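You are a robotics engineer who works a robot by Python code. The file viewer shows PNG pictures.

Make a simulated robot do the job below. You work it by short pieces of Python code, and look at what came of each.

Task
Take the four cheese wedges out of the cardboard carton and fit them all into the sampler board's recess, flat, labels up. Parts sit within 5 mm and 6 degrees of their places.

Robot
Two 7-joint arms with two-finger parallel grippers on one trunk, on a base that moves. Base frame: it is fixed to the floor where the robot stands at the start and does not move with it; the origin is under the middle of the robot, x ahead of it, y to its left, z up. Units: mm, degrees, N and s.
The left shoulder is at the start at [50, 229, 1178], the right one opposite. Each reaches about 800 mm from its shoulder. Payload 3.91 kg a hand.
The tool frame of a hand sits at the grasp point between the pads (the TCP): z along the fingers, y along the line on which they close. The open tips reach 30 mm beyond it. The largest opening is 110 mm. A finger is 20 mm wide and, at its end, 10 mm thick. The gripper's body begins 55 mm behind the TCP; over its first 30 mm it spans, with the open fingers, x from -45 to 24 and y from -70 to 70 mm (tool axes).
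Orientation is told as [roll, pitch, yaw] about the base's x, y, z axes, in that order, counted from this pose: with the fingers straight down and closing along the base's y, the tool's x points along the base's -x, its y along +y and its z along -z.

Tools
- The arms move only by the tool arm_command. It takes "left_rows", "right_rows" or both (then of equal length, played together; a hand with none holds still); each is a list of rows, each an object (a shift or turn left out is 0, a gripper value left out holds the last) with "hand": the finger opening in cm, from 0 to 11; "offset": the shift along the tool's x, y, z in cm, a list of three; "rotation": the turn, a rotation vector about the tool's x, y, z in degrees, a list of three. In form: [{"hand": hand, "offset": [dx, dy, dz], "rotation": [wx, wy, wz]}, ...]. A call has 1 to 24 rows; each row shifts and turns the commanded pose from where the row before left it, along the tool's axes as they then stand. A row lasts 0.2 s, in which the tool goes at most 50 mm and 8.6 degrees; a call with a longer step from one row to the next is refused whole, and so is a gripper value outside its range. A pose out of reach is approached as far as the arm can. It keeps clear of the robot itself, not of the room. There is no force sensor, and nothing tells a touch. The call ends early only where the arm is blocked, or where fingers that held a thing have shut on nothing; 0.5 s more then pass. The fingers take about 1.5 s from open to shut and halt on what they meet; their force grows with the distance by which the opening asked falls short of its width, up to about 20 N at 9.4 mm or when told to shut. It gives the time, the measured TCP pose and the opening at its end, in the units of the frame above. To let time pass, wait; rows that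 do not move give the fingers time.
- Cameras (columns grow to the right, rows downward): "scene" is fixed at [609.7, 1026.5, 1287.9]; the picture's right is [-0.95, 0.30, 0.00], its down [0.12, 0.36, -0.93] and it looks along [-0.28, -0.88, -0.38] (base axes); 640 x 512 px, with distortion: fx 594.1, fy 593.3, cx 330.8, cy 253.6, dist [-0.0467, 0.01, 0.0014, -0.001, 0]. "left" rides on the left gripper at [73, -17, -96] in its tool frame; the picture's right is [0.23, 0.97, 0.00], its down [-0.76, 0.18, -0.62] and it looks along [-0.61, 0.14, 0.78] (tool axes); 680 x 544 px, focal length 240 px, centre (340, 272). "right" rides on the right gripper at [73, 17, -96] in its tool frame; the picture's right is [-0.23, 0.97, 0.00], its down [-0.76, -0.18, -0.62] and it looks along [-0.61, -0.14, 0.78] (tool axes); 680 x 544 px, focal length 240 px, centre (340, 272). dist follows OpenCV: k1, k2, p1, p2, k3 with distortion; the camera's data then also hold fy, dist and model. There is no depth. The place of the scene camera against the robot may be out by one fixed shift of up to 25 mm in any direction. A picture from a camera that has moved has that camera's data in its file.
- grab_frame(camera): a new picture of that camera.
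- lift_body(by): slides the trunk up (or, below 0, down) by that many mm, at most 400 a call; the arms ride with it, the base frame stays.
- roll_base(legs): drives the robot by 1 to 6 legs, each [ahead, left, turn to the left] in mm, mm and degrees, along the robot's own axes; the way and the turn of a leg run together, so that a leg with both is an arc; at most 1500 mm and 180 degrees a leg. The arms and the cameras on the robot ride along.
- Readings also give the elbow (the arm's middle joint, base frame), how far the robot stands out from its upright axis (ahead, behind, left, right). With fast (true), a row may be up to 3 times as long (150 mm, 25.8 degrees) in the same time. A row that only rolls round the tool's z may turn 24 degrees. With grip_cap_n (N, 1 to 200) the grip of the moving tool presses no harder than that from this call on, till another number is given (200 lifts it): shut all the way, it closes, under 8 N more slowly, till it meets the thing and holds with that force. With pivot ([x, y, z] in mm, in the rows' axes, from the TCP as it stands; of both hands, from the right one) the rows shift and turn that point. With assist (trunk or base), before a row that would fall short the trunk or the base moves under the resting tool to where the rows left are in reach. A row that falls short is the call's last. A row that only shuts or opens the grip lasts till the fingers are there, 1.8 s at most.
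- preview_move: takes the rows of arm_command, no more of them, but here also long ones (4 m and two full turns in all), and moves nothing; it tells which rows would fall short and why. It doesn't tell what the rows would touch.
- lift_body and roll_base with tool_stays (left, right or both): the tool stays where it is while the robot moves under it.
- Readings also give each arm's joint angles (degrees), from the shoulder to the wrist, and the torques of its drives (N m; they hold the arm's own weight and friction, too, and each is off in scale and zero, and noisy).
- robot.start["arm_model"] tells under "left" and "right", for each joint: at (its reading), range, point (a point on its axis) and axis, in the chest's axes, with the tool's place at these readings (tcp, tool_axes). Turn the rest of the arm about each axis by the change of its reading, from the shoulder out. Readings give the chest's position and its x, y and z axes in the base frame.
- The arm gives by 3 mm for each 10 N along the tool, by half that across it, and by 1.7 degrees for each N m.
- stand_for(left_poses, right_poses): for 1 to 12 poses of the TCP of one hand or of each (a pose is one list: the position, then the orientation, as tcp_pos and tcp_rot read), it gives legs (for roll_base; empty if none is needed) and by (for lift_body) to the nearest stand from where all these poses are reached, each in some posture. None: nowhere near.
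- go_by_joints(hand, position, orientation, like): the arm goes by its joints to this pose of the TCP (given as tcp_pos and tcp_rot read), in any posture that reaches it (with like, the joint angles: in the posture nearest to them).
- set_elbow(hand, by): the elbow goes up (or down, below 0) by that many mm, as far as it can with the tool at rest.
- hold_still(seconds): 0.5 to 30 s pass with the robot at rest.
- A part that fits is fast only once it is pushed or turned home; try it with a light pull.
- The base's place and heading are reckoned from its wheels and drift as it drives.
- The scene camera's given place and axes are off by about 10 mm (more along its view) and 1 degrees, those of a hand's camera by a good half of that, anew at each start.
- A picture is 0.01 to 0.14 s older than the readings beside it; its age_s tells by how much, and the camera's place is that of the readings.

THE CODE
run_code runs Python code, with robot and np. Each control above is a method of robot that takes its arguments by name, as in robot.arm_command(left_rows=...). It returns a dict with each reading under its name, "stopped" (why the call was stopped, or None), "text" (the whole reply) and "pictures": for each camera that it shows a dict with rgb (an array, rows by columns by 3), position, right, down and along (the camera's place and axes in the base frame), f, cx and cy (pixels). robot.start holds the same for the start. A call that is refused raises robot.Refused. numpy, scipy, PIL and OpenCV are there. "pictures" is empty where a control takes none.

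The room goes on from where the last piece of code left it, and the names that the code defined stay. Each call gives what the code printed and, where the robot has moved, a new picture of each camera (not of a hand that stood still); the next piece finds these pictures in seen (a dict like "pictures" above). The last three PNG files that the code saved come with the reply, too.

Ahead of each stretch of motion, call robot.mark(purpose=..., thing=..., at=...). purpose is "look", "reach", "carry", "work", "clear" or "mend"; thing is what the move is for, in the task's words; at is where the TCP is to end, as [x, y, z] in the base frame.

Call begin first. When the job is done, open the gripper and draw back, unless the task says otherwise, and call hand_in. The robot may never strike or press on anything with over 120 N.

Request:
begin()

```text
The code runs in /workdir/runs/start0.
time: 0.0
left_tcp_pos: [292.4, 380.3, 1156.0]
left_tcp_rot: [0.1, -0.1, 0.0]
left_gripper_width: 110.1
left_joint angles: [20.2, 114.6, 0.8, 121.8, 121.5, -95.6, 29.2]
left_joint torques: [3.57, 7.87, 5.05, -3.19, 0.09, -0.01, 0.07]
left_elbow: [26.6, 511.1, 1304.5]
right_tcp_pos: [284.4, 47.5, 1106.4]
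right_tcp_rot: [-0.1, 0.1, 0.0]
right_gripper_width: 110.0
right_joint angles: [98.7, 5.2, -74.8, 110.5, 104.0, -101.7, 107.9]
right_joint torques: [11.04, 1.4, 4.91, -1.42, 0.04, 0.05, -0.01]
right_elbow: [356.9, -238.7, 1230.9]
trunk travel left (down, up): [-398.0, 105.0]
robot x, y, heading: [-4.9, -3.0, 0.2]
stands out: [418.0, 295.0, 583.0, 301.0]
chest position: [0.8, 1.0, 1178.5]
chest axes: [[1.0, 0.0, 0.0], [0.0, 1.0, 0.0], [0.0, 0.0, 1.0]]
at 0 s; pictures: scene, right, left
```

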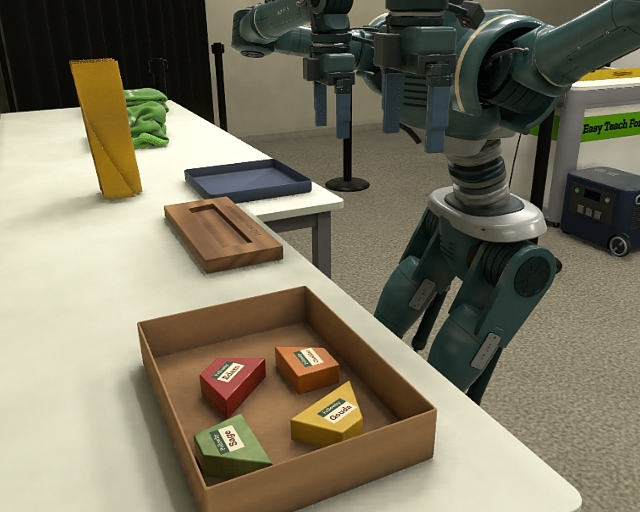

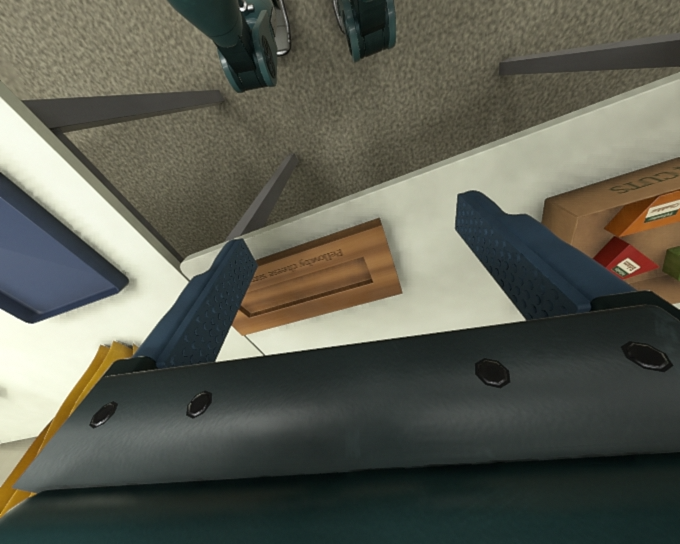

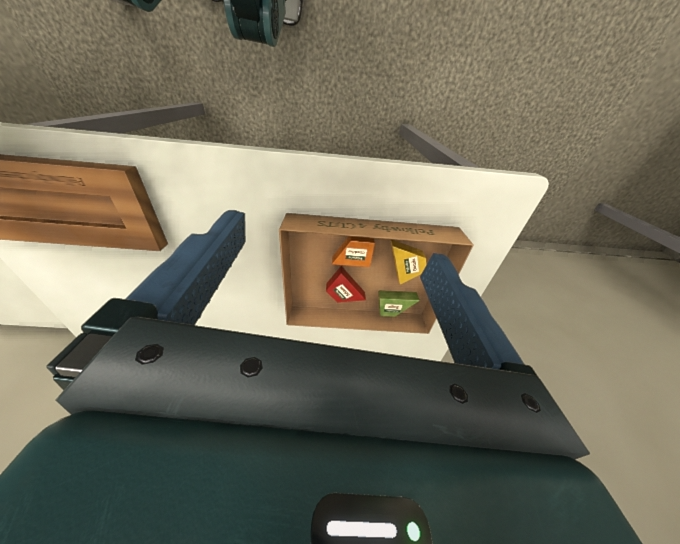

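```python
from PIL import Image
import cv2, pickle
S=robot.start
print(S.keys())
for k,p in S['pictures'].items():
    print(k,{a:(b if a!='rgb' else b.shape) for a,b in p.items()})
    Image.fromarray(p['rgb']).save(f's0_{k}_raw.bmp')
print(S['arm_model'])
def crop(img,box,z,name):
    im=Image.fromarray(img).crop(box).resize(((box[2]-box[0])*z,(box[3]-box[1])*z),Image.BICUBIC)
    im.save(name)
P=S['pictures']
crop(P['scene']['rgb'],(180,330,380,490),6,'a.png')
crop(P['scene']['rgb'],(150,185,300,285),8,'b.png')
crop(P['left']['rgb'],(310,225,450,330),8,'c.png')
```

```text
dict_keys(['stopped', 'text', 'time', 'left_tcp_pos', 'left_tcp_rot', 'left_gripper_width', 'left_joint angles', 'left_joint torques', 'left_elbow', 'right_tcp_pos', 'right_tcp_rot', 'right_gripper_width', 'right_joint angles', 'right_joint torques', 'right_elbow', 'trunk travel left (down, up)', 'robot x, y, heading', 'stands out', 'chest position', 'chest axes', 'pictures', 'arm_model'])
scene {'position': array([ 609.7, 1026.5, 1287.9]), 'right': array([-0.9524,  0.3049,  0.    ]), 'down': array([ 0.1157,  0.3615, -0.9252]), 'along': array([-0.2821, -0.8811, -0.3796]), 'f': 594.1, 'cx': 330.8, 'cy': 253.6, 'fy': 593.3, 'dist': array([-0.0467,  0.01  ,  0.0014, -0.001 ,  0.    ]), 'model': 'radial', 'age_s': 0.034, 'rgb': (512, 640, 3)}
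right {'position': array([ 211.8,   63.1, 1201.3]), 'right': array([ 2.282e-01,  9.736e-01, -7.000e-04]), 'down': array([ 0.7622, -0.1782,  0.6222]), 'along': array([ 0.6057, -0.1426, -0.7828]), 'f': 239.9, 'cx': 340.0, 'cy': 272.0, 'age_s': 0.044, 'rgb': (544, 680, 3)}
left {'position': array([ 219.1,  364.2, 1251.9]), 'right': array([-2.268e-01,  9.739e-01,  6.000e-04]), 'down': array([0.7608, 0.1768, 0.6245]), 'along': array([ 0.6081,  0.142 , -0.781 ]), 'f': 239.9, 'cx': 340.0, 'cy': 272.0, 'age_s': 0.028, 'rgb': (544, 680, 3)}
{'left': {'at': [20.24, 114.63, 0.83, 121.81, 121.49, -95.6, 29.17], 'range': [[-66.0, 170.0], [-23.0, 147.0], [-147.0, 147.0], [2.0, 144.0], [-164.0, 164.0], [-115.0, 115.0], [-172.0, 172.0]], 'point': [[50.0, 164.6, 0.0], [50.0, 229.0, 0.0], [36.6, 313.5, 36.4], [24.0, 510.7, 128.4], [114.8, 479.6, 148.2], [292.2, 380.8, 168.3], [292.2, 380.8, 113.3]], 'axis': [[0.0, -1.0, 0.0], [0.9382, 0.0, 0.346], [0.1442, -0.909, -0.391], [0.3281, 0.4167, -0.8478], [-0.8693, 0.4843, -0.0984], [-0.4865, -0.8737, -0.0016], [-0.0014, -0.001, 1.0]], 'slides': [False, False, False, False, False, False, False], 'tcp': [292.4, 381.0, -21.7], 'tool_axes': [[-1.0, -0.001, -0.0014], [-0.001, 1.0, 0.001], [0.0014, 0.001, -1.0]]}, 'right': {'at': [98.71, 5.19, -74.75, 110.48, 104.0, -101.71, 107.93], 'range': [[-66.0, 170.0], [-23.0, 147.0], [-147.0, 147.0], [2.0, 144.0], [-164.0, 164.0], [-115.0, 115.0], [-172.0, 172.0]], 'point': [[50.0, -164.6, 0.0], [50.0, -229.0, 0.0], [141.6, -237.4, 14.0], [356.1, -237.8, 52.2], [346.0, -143.3, 76.5], [284.6, 46.7, 117.9], [284.6, 46.7, 62.9]], 'axis': [[0.0, -1.0, 0.0], [0.1515, 0.0, -0.9885], [0.9844, -0.0905, 0.1508], [-0.1696, -0.2619, 0.9501], [-0.3009, 0.9318, 0.2031], [0.9516, 0.3073, 0.0], [0.0, 0.0002, -1.0]], 'slides':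 [False, False, False, False, False, False, False], 'tcp': [284.6, 46.8, -72.1], 'tool_axes': [[-1.0, 0.0006, 0.0], [0.0006, 1.0, 0.0002], [0.0, 0.0002, -1.0]]}}
at 0 s; pictures: a.png, b.png, c.png
```

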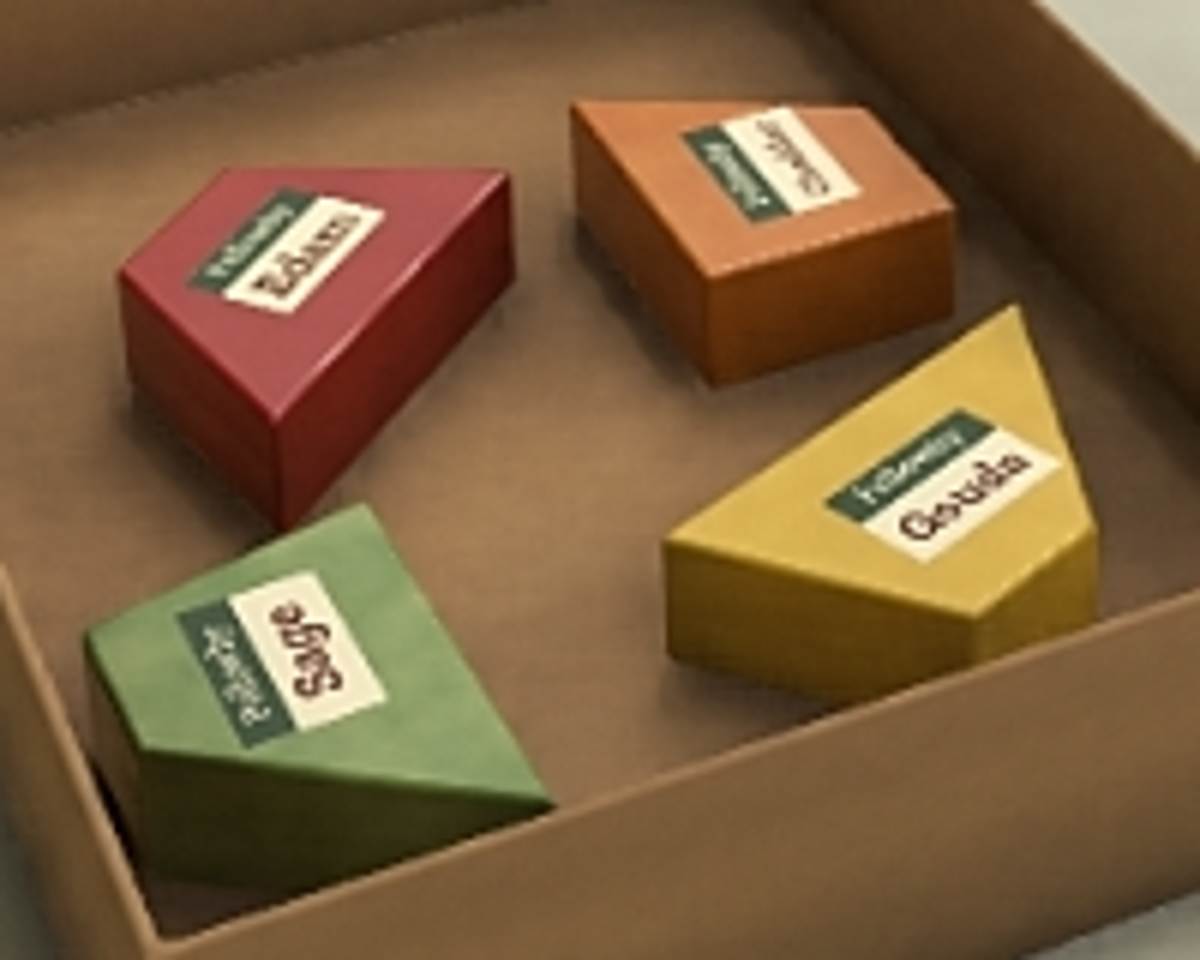

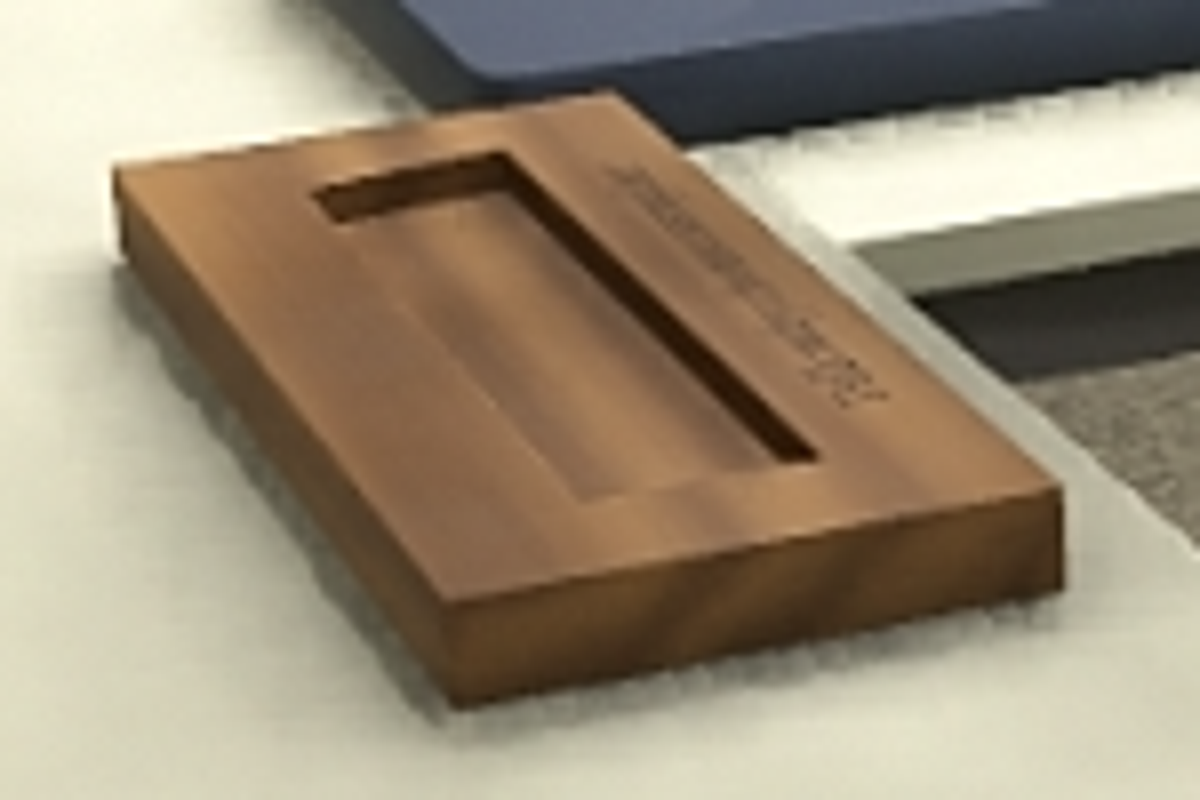

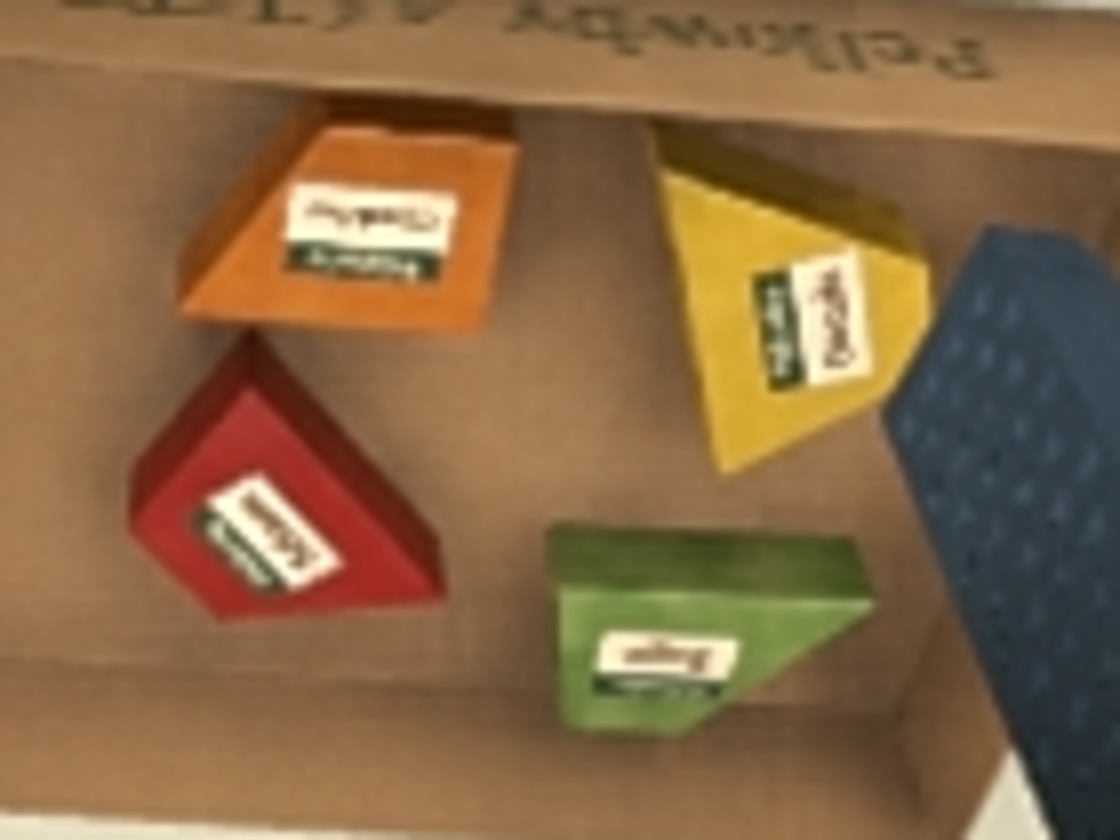

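```python
crop(P['left']['rgb'],(0,140,180,270),6,'a.png')
crop(P['right']['rgb'],(225,205,415,345),6,'b.png')
crop(P['left']['rgb'],(265,195,490,350),5,'c.png')
def ray(c,uv):
    uv=np.array(uv,float).reshape(-1,2)
    if 'dist' in c:
        K=np.array([[c['f'],0,c['cx']],[0,c['fy'],c['cy']],[0,0,1]])
        n=cv2.undistortPoints(uv.reshape(-1,1,2),K,np.array(c['dist'])).reshape(-1,2)
    else:
        n=(uv-[c['cx'],c['cy']])/c['f']
    d=n[:,:1]*c['right']+n[:,1:]*c['down']+c['along']
    return d/np.linalg.norm(d,axis=1,keepdims=True)
def onz(c,uv,z):
    d=ray(c,uv); t=(z-c['position'][2])/d[:,2]
    return c['position']+d*t[:,None]
def proj(c,X):
    X=np.array(X,float).reshape(-1,3)-c['position']
    x=X@c['right']/(X@c['along']); y=X@c['down']/(X@c['along'])
    if 'dist' in c:
        k1,k2,p1,p2,k3=c['dist']; r2=x*x+y*y; k=1+k1*r2+k2*r2*r2+k3*r2**3
        x,y=x*k+2*p1*x*y+p2*(r2+2*x*x), y*k+p1*(r2+2*y*y)+2*p2*x*y
    return np.c_[x*c['f']+c['cx'], y*c.get('fy',c['f'])+c['cy']]
def tri(obs):
    A=np.zeros((3,3));b=np.zeros(3)
    for c,uv in obs:
        d=ray(c,uv)[0];M=np.eye(3)-np.outer(d,d);A+=M;b+=M@c['position']
    X=np.linalg.solve(A,b)
    return X,[np.linalg.norm(np.cross(X-c['position'],ray(c,uv)[0])) for c,uv in obs]
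def un(pts,box,z): return np.array(pts,float)/z+np.array(box[:2])
np.set_printoptions(precision=1,suppress=True,linewidth=160)
sc={'red':un([(224,169),(511,171),(277,422),(118,273)],(180,330),6),
'orange':un([(571,101),(865,106),(955,209),(709,279)],(180,330),6),
'yellow':un([(1017,304),(1096,526),(975,616),(665,540)],(180,330),6),
'green':un([(364,502),(556,806),(143,748),(84,635)],(180,330),6)}
lc={'red':un([(129,524),(250,388),(446,598),(220,622)],(310,225),8),
'orange':un([(178,314),(326,126),(519,145),(477,336)],(310,225),8),
'yellow':un([(663,170),(928,266),(938,375),(724,476)],(310,225),8),
'green':un([(558,589),(880,600),(680,736),(563,730)],(310,225),8)}
for k in sc:
    for a,b in zip(sc[k],lc[k]):
        X,e=tri([(P['scene'],a),(P['left'],b)]);print(k,X,np.array(e))
```

```text
red [550.2 410.  901.5] [4.9 4.9]
red [497.1 429.3 903.8] [3.5 3.5]
red [553.8 495.1 902.5] [2.9 2.9]
red [575.7 440.2 902.8] [3.1 3.1]
orange [479.8 408.2 904.2] [3.9 3.9]
orange [423.4 428.2 904.9] [3.5 3.5]
orange [418.1 469.3 904.9] [3. 3.]
orange [469.6 476.6 903.9] [2.9 2.9]
yellow [417.1 501.7 904.2] [2.6 2.6]
yellow [426.6 567.8 904.8] [2.2 2.2]
yellow [454.  583.8 905.2] [1.8 1.8]
yellow [496.6 548.2 903.6] [2.4 2.4]
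green [543.3 522.  902.8] [2.5 2.5]
green [528.1 604.1 902.7] [2.3 2.3]
green [587.6 572.9 903.8] [1.5 1.5]
green [593.6 541.5 902.6] [1.5 1.5]
at 0 s; pictures: a.png, b.png, c.png
```

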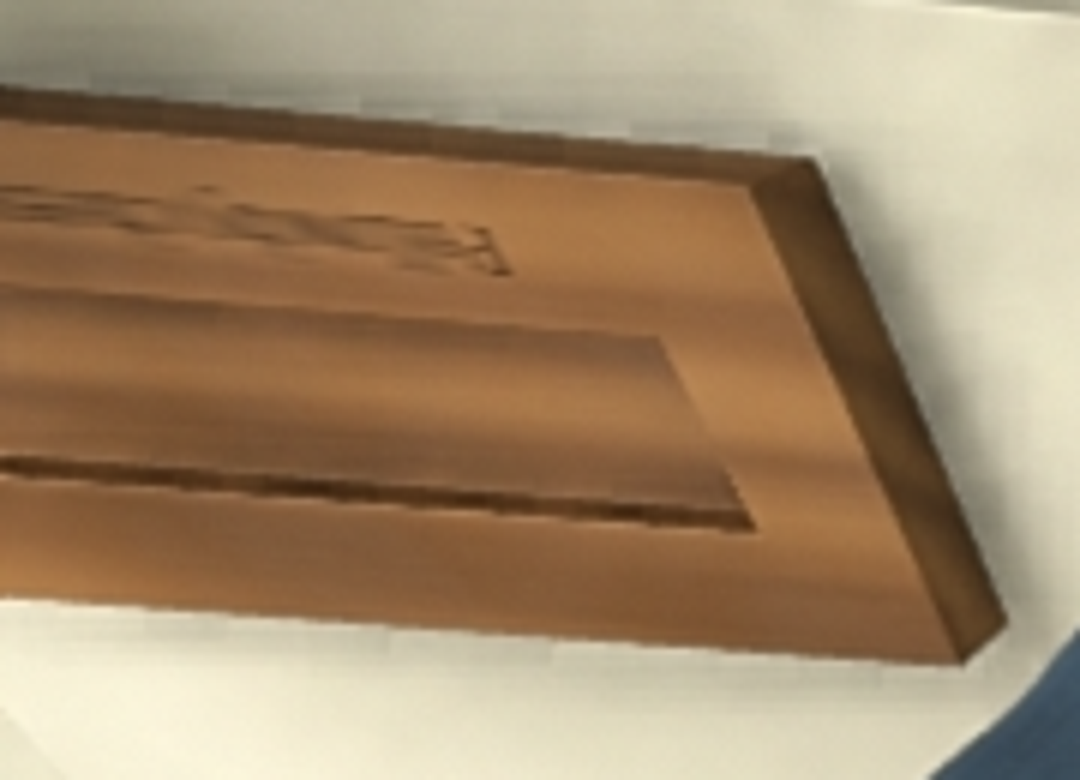

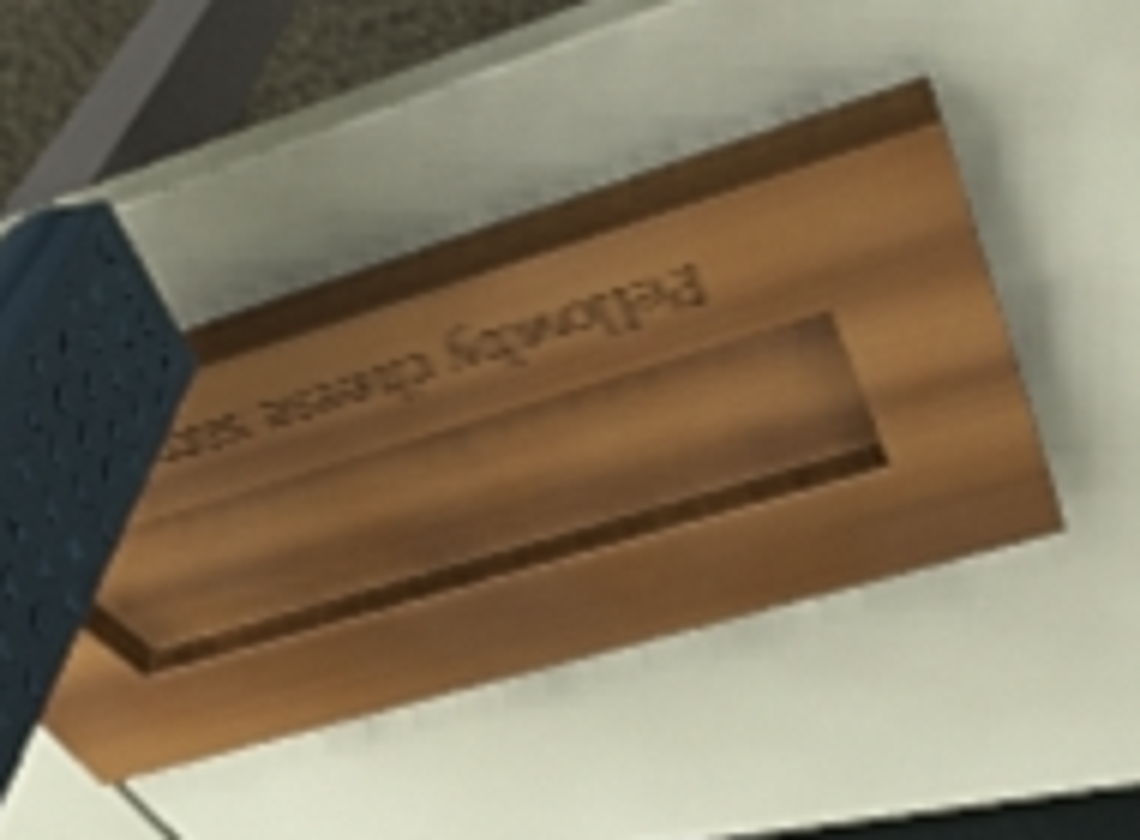

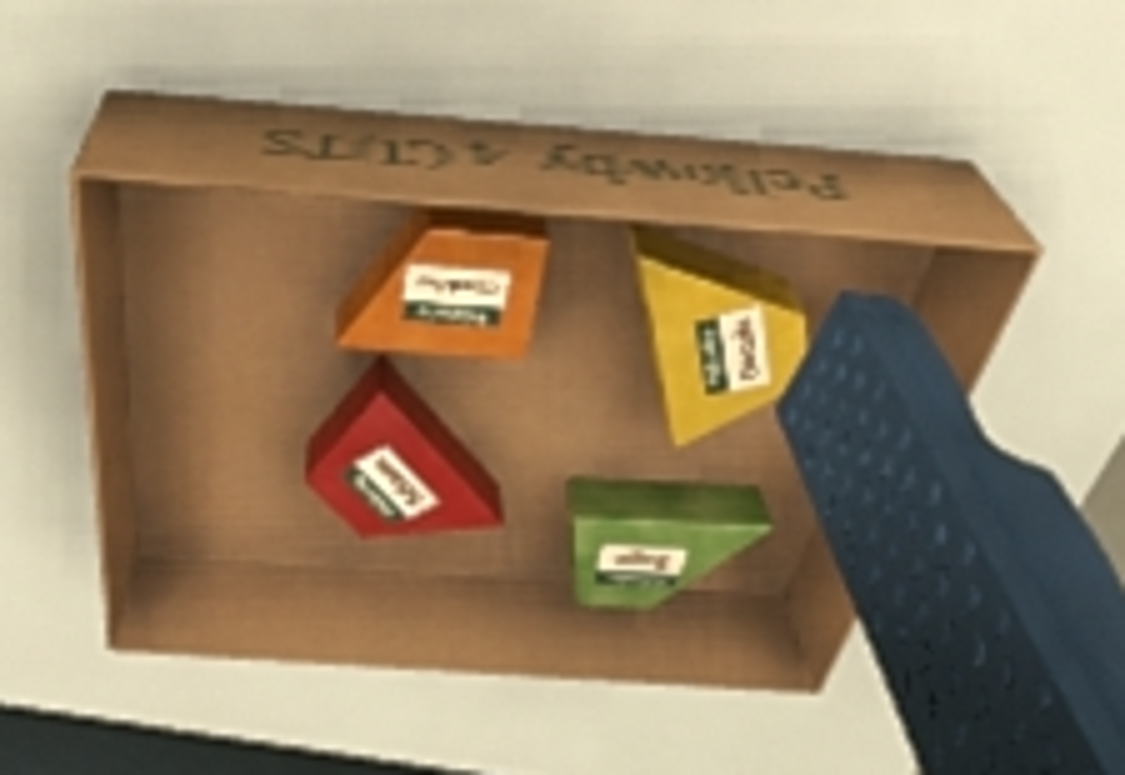

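```python
bs=un([(1062,485),(449,605),(113,165),(614,89)],(150,185),8) # near-left, far-left, far-right, near-right
bl=un([(749,186),(962,665)],(0,140),6)
br=un([(942,122),(1066,530),(105,785)],(225,205),6)
rs=un([(821,460),(581,503),(309,192),(505,150)],(150,185),8)
rl=un([(659,336),(758,532)],(0,140),6)
rr=un([(831,311),(888,464),(148,676)],(225,205),6)
for n,(s_,l_,r_) in {'board':(bs,bl,br),'rec':(rs,rl,rr)}.items():
    for i in range(3):
        o=[(P['scene'],s_[i]),(P['right'],r_[i])]
        if i<2:o.append((P['left'],l_[i]))
        X,e=tri(o);print(n,i,X,np.array(e))
        if i<2: print('   LR',tri(o[1:]))
cs=np.array([(305,286),(437,409),(205,487),(138,323)])
cl=un([(75,173),(1043,249),(820,692),(108,647)],(265,195),5)
for a,b in zip(cs,cl): print(tri([(P['scene'],a),(P['left'],b)]))
print('bottom',tri([(P['scene'],un([(1065,589)],(150,185),8)),(P['left'],un([(815,157)],(0,140),6)),(P['right'],un([(928,76)],(225,205),6))]))
print('bottom',tri([(P['scene'],un([(452,710)],(150,185),8)),(P['left'],un([(1008,622)],(0,140),6))]))
for k in sc:
    for nm,c,uv in (('s',P['scene'],sc[k]),('l',P['left'],lc[k])):
        X=onz(c,uv,903)[:,:2]
        E=np.roll(X,-1,0)-X
        print(k,nm,np.linalg.norm(E,axis=1),np.degrees(np.arctan2(E[:,1],E[:,0])))
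crop(P['scene']['rgb'],(290,20,480,170),6,'a.png')
crop(P['scene']['rgb'],(120,270,460,512),3,'b.png')
crop(P['right']['rgb'],(530,150,680,300),7,'c.png')
```

```text
board 0 [387.4  84.1 898.5] [11.5  7.9  5.9]
   LR (array([387.3,  84.6, 888. ]), [np.float64(2.7079837224022865), np.float64(2.7079837224022545)])
board 1 [525.3 103.2 896.7] [8.9 4.7 4.6]
   LR (array([525.5, 104. , 890.5]), [np.float64(0.46976199939220276), np.float64(0.4697619993923192)])
board 2 [ 576.4 -234.2  896.1] [7.3 7.3]
rec 0 [434.9  49.2 896.7] [11.3  6.8  5.8]
   LR (array([435.1,  49.2, 887.2]), [np.float64(1.4719569630257971), np.float64(1.4719569630257407)])
rec 1 [490.5  56.2 896.1] [10.3  6.2  5.2]
   LR (array([491.9,  56.1, 887.1]), [np.float64(1.2833011881627385), np.float64(1.2833011881627743)])
rec 2 [ 527.8 -193.7  896. ] [7.7 7.7]
(array([414.1, 314. , 933.6]), [np.float64(5.396303006959256), np.float64(5.396303006959204)])
(array([368.1, 611.6, 933.9]), [np.float64(1.4867501640996457), np.float64(1.486750164099583)])
(array([592. , 646.3, 932.4]), [np.float64(2.459148662352852), np.float64(2.4591486623529235)])
(array([637.9, 344.5, 929.3]), [np.float64(4.00903535873591), np.float64(4.00903535873587)])
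bottom (array([387.4,  83.9, 874.2]), [np.float64(11.29641090787717), np.float64(5.688606226307252), np.float64(7.914498539279381)])
bottom (array([527.5, 103.8, 875. ]), [np.float64(7.136144785296661), np.float64(7.136144785296572)])
red s [57.3 89.  60.  39.1] [ 161.7   50.3  -68.7 -128.4]
red l [52.7 85.8 58.7 41.3] [ 158.6   49.2  -68.3 -134.1]
orange s [60.6 42.4 52.7 71.7] [160.4  97.4   9.4 -81.5]
orange l [59.  41.4 51.3 68.6] [160.   96.6   7.5 -82.2]
yellow s [66.8 31.4 55.7 92.8] [  82.2   30.3  -38.4 -149.3]
yellow l [67.4 32.4 54.8 91.7] [  81.1   29.7  -41.9 -149.8]
green s [84.2 66.9 30.6 53.8] [ 100.4  -28.6  -78.6 -157.3]
green l [83.2 68.5 32.4 54.6] [ 100.3  -26.7  -81.3 -159.6]
at 0 s; pictures: a.png, b.png, c.png
```

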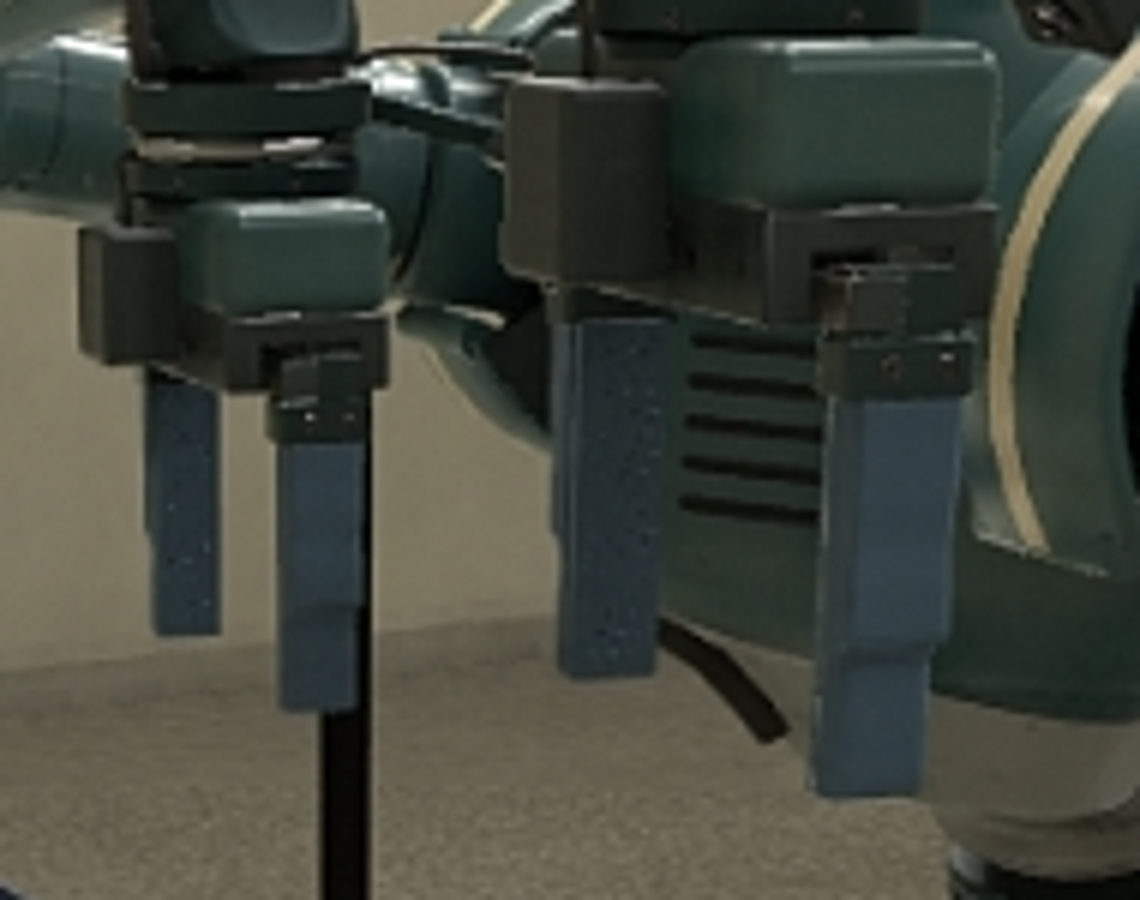

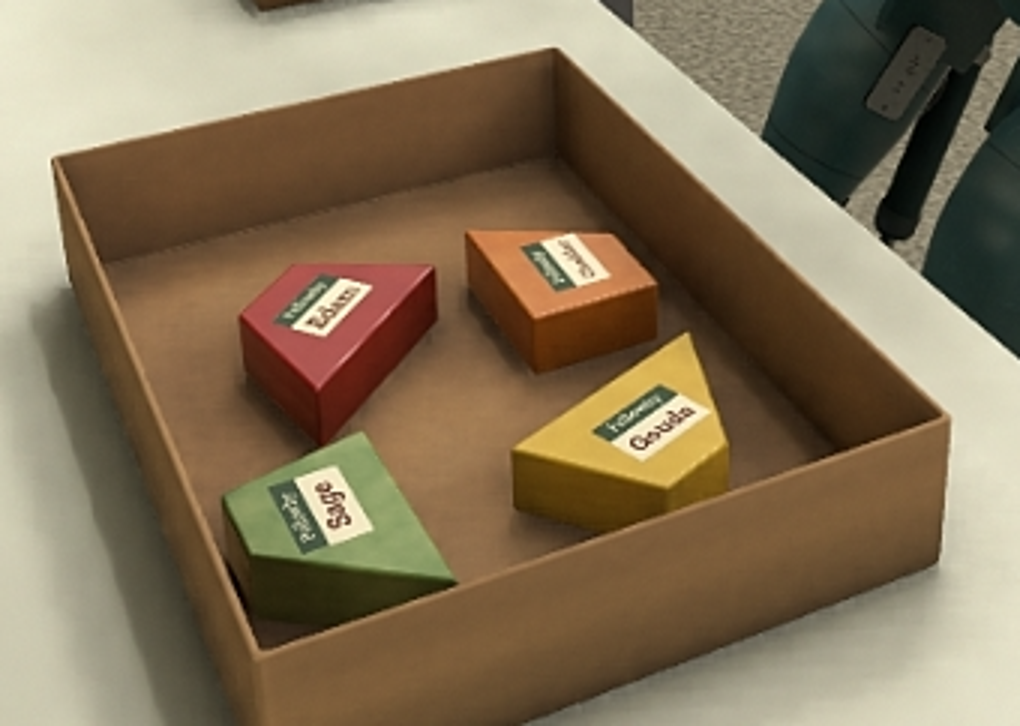

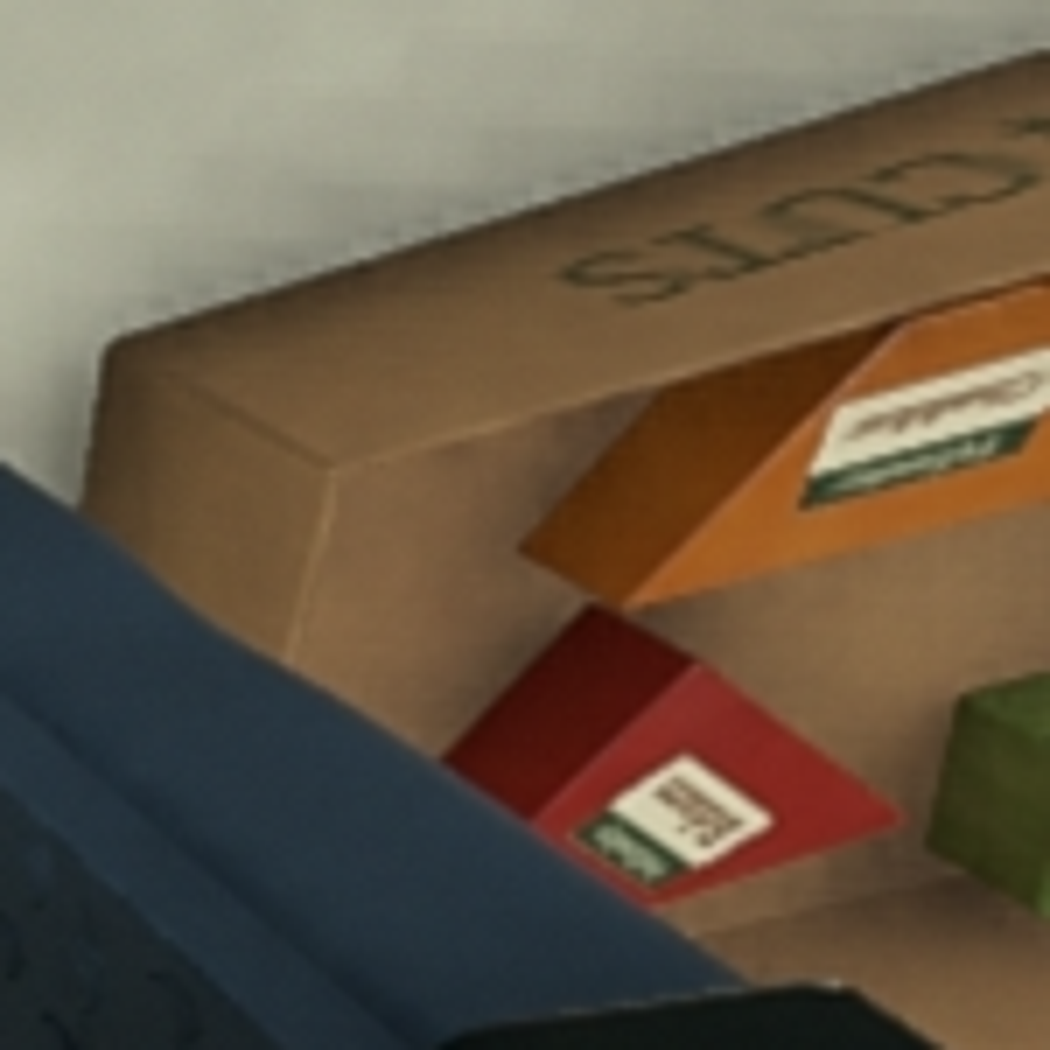

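```python
def grab(cam,n=6):
    ims=[]
    for i in range(n):
        r=robot.grab_frame(camera=cam); p=r['pictures'][cam]; ims.append(p['rgb'].astype(np.float32))
    p=dict(p); p['avg']=np.mean(ims,0); p['rgb']=np.clip(p['avg']+.5,0,255).astype(np.uint8)
    p['read']={k:v for k,v in r.items() if k!='pictures'}
    p['sd']=np.std(ims,0).mean()
    return p
V0={k:grab(k) for k in ('scene','left','right')}
for k,v in V0.items(): print(k,v['sd'],v['position'],v['read'])
crop(V0['left']['rgb'],(140,195,270,335),8,'a.png')
crop(V0['left']['rgb'],(405,240,545,380),8,'b.png')
crop(V0['scene']['rgb'],(370,60,465,160),11,'c.png')
```

```text
scene 0.671189 [ 609.7 1026.5 1287.9] {'stopped': None, 'text': 'taken', 'taken': ''}
left 2.3930624 [ 219.1  364.2 1251.9] {'stopped': None, 'text': 'taken', 'taken': ''}
right 2.7546117 [ 211.8   63.1 1201.3] {'stopped': None, 'text': 'taken', 'taken': ''}
at 0 s; pictures: a.png, b.png, c.png
```

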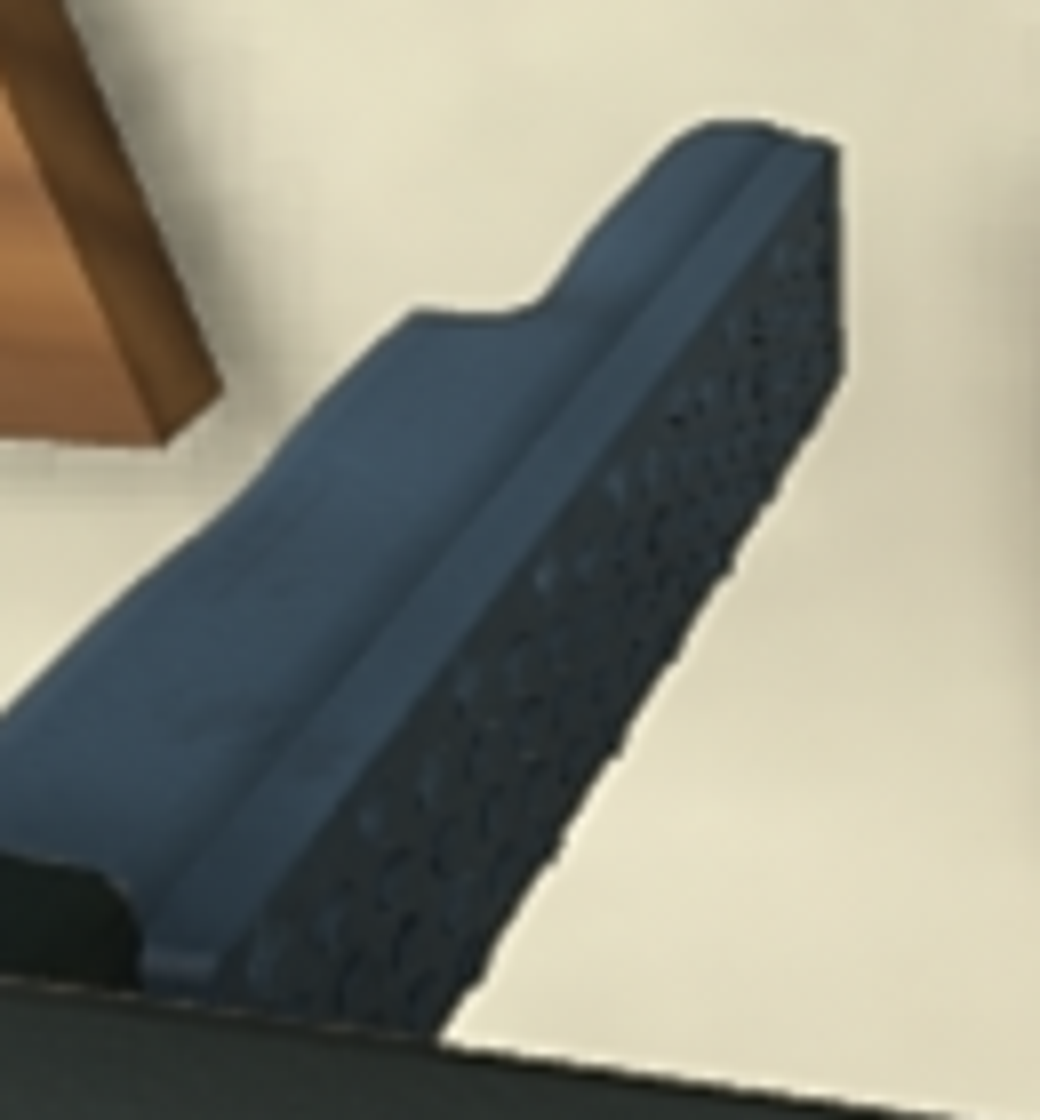

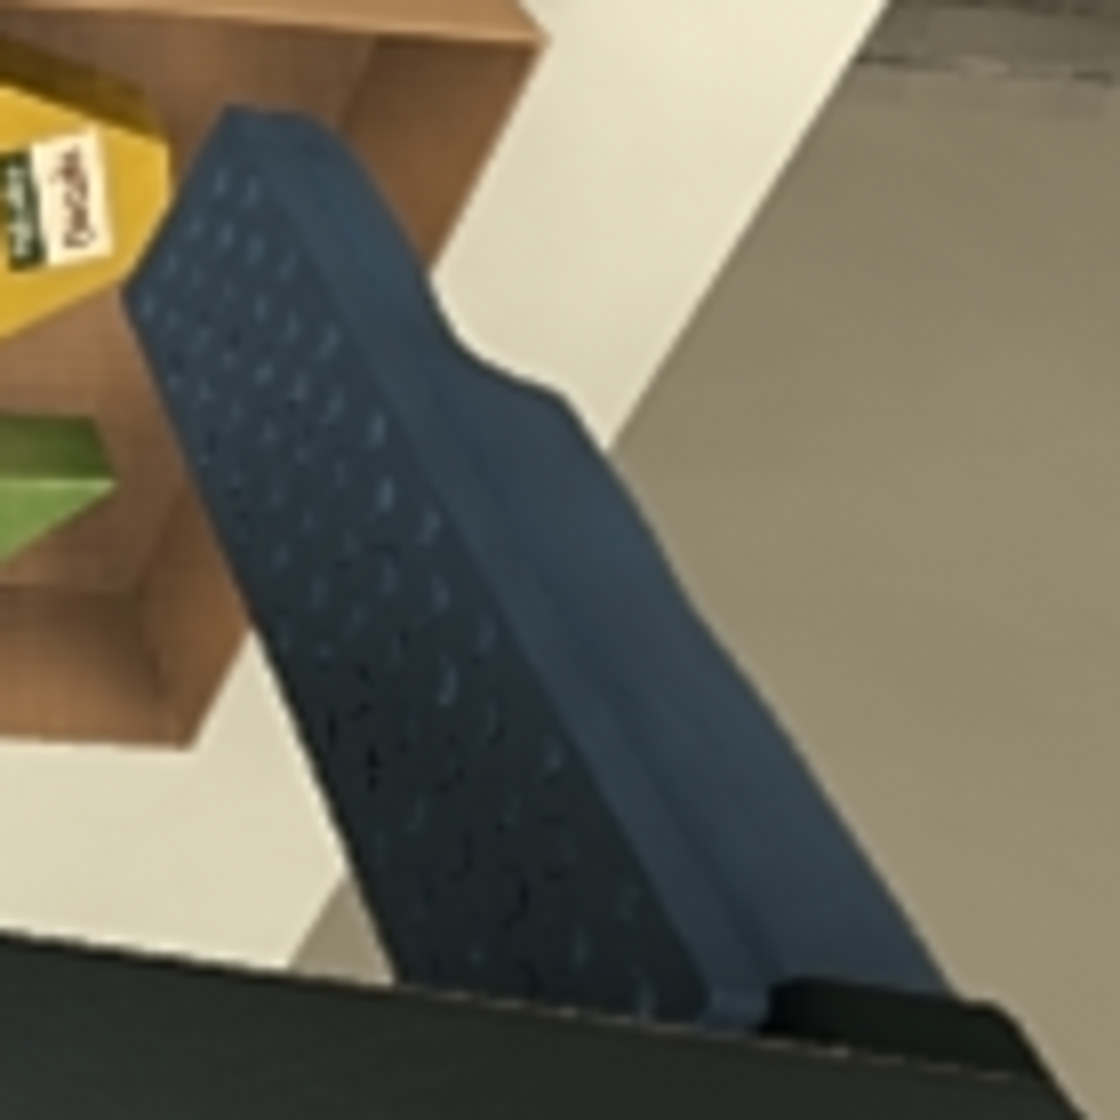

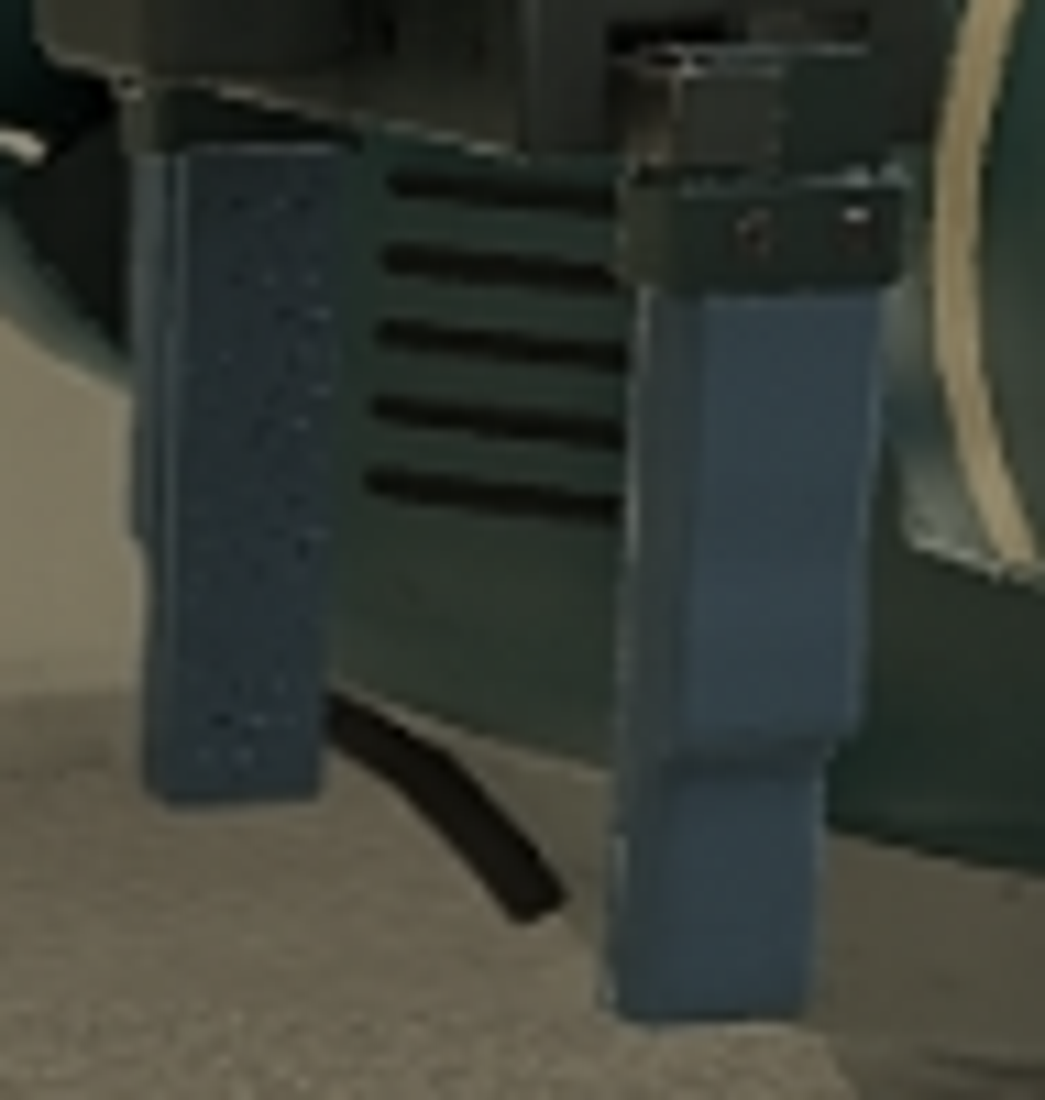

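```python
from scipy.spatial.transform import Rotation as Rot
from scipy.optimize import least_squares
R0=np.diag([-1.,1,-1])
def Rtool(rpy): return Rot.from_euler('xyz',rpy,degrees=True).as_matrix()@R0
def Rcam(c): return np.c_[c['right'],c['down'],c['along']]
HE={}
for h in ('left','right'):
    R=Rtool(S[h+'_tcp_rot']);t=np.array(S[h+'_tcp_pos'])
    c=V0[h]
    HE[h]=(R.T@(c['position']-t),R.T@Rcam(c))
    print(h,HE[h][0],np.round(HE[h][1],4).tolist())
    tips=np.array([[10,-55,30],[-10,-55,30],[10,55,30],[-10,55,30.]])
    print(proj(c,tips@R.T+t))
    print('scene',proj(V0['scene'],np.array([[10,-55,30],[-10,-55,30],[10,65,30],[-10,65,30.]])@R.T+t))
print(un([(840,146),(846,372)],(140,195),8),un([(226,104),(121,293)],(405,240),8))
print(un([(655,677),(570,680),(918,796),(828,798),(221,635),(160,636),(355,711),(293,714)],(290,20),6))
crop(V0['right']['rgb'],(130,228,270,378),7,'a.png')
crop(V0['right']['rgb'],(445,180,625,330),6,'b.png')
crop(V0['scene']['rgb'],(300,70,365,145),13,'c.png')
```

```text
left [ 73.1 -15.9 -96.1] [[0.2268, -0.7619, -0.6067], [0.9739, 0.1779, 0.1406], [0.0007, -0.6229, 0.7823]]
[[244.6 203.8]
 [245.1 235. ]
 [429.6 242.9]
 [415.9 268.1]]
scene [[405.9 145.2]
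 [391.8 146.1]
 [450.3 166.4]
 [434.3 167.7]]
right [ 72.8  15.4 -94.8] [[-0.2282, -0.7611, -0.6071], [0.9736, -0.1793, -0.1412], [-0.0014, -0.6232, 0.782]]
[[250.4 243.4]
 [264.2 268.7]
 [437.1 203.6]
 [436.5 235.1]]
scene [[333.  135.3]
 [322.6 136. ]
 [355.4 148.9]
 [344.  149.7]]
[[245.  213.2]
 [245.8 241.5]] [[433.2 253. ]
 [420.1 276.6]]
[[399.2 132.8]
 [385.  133.3]
 [443.  152.7]
 [428.  153. ]
 [326.8 125.8]
 [316.7 126. ]
 [349.2 138.5]
 [338.8 139. ]]
at 0 s; pictures: a.png, b.png, c.png
```

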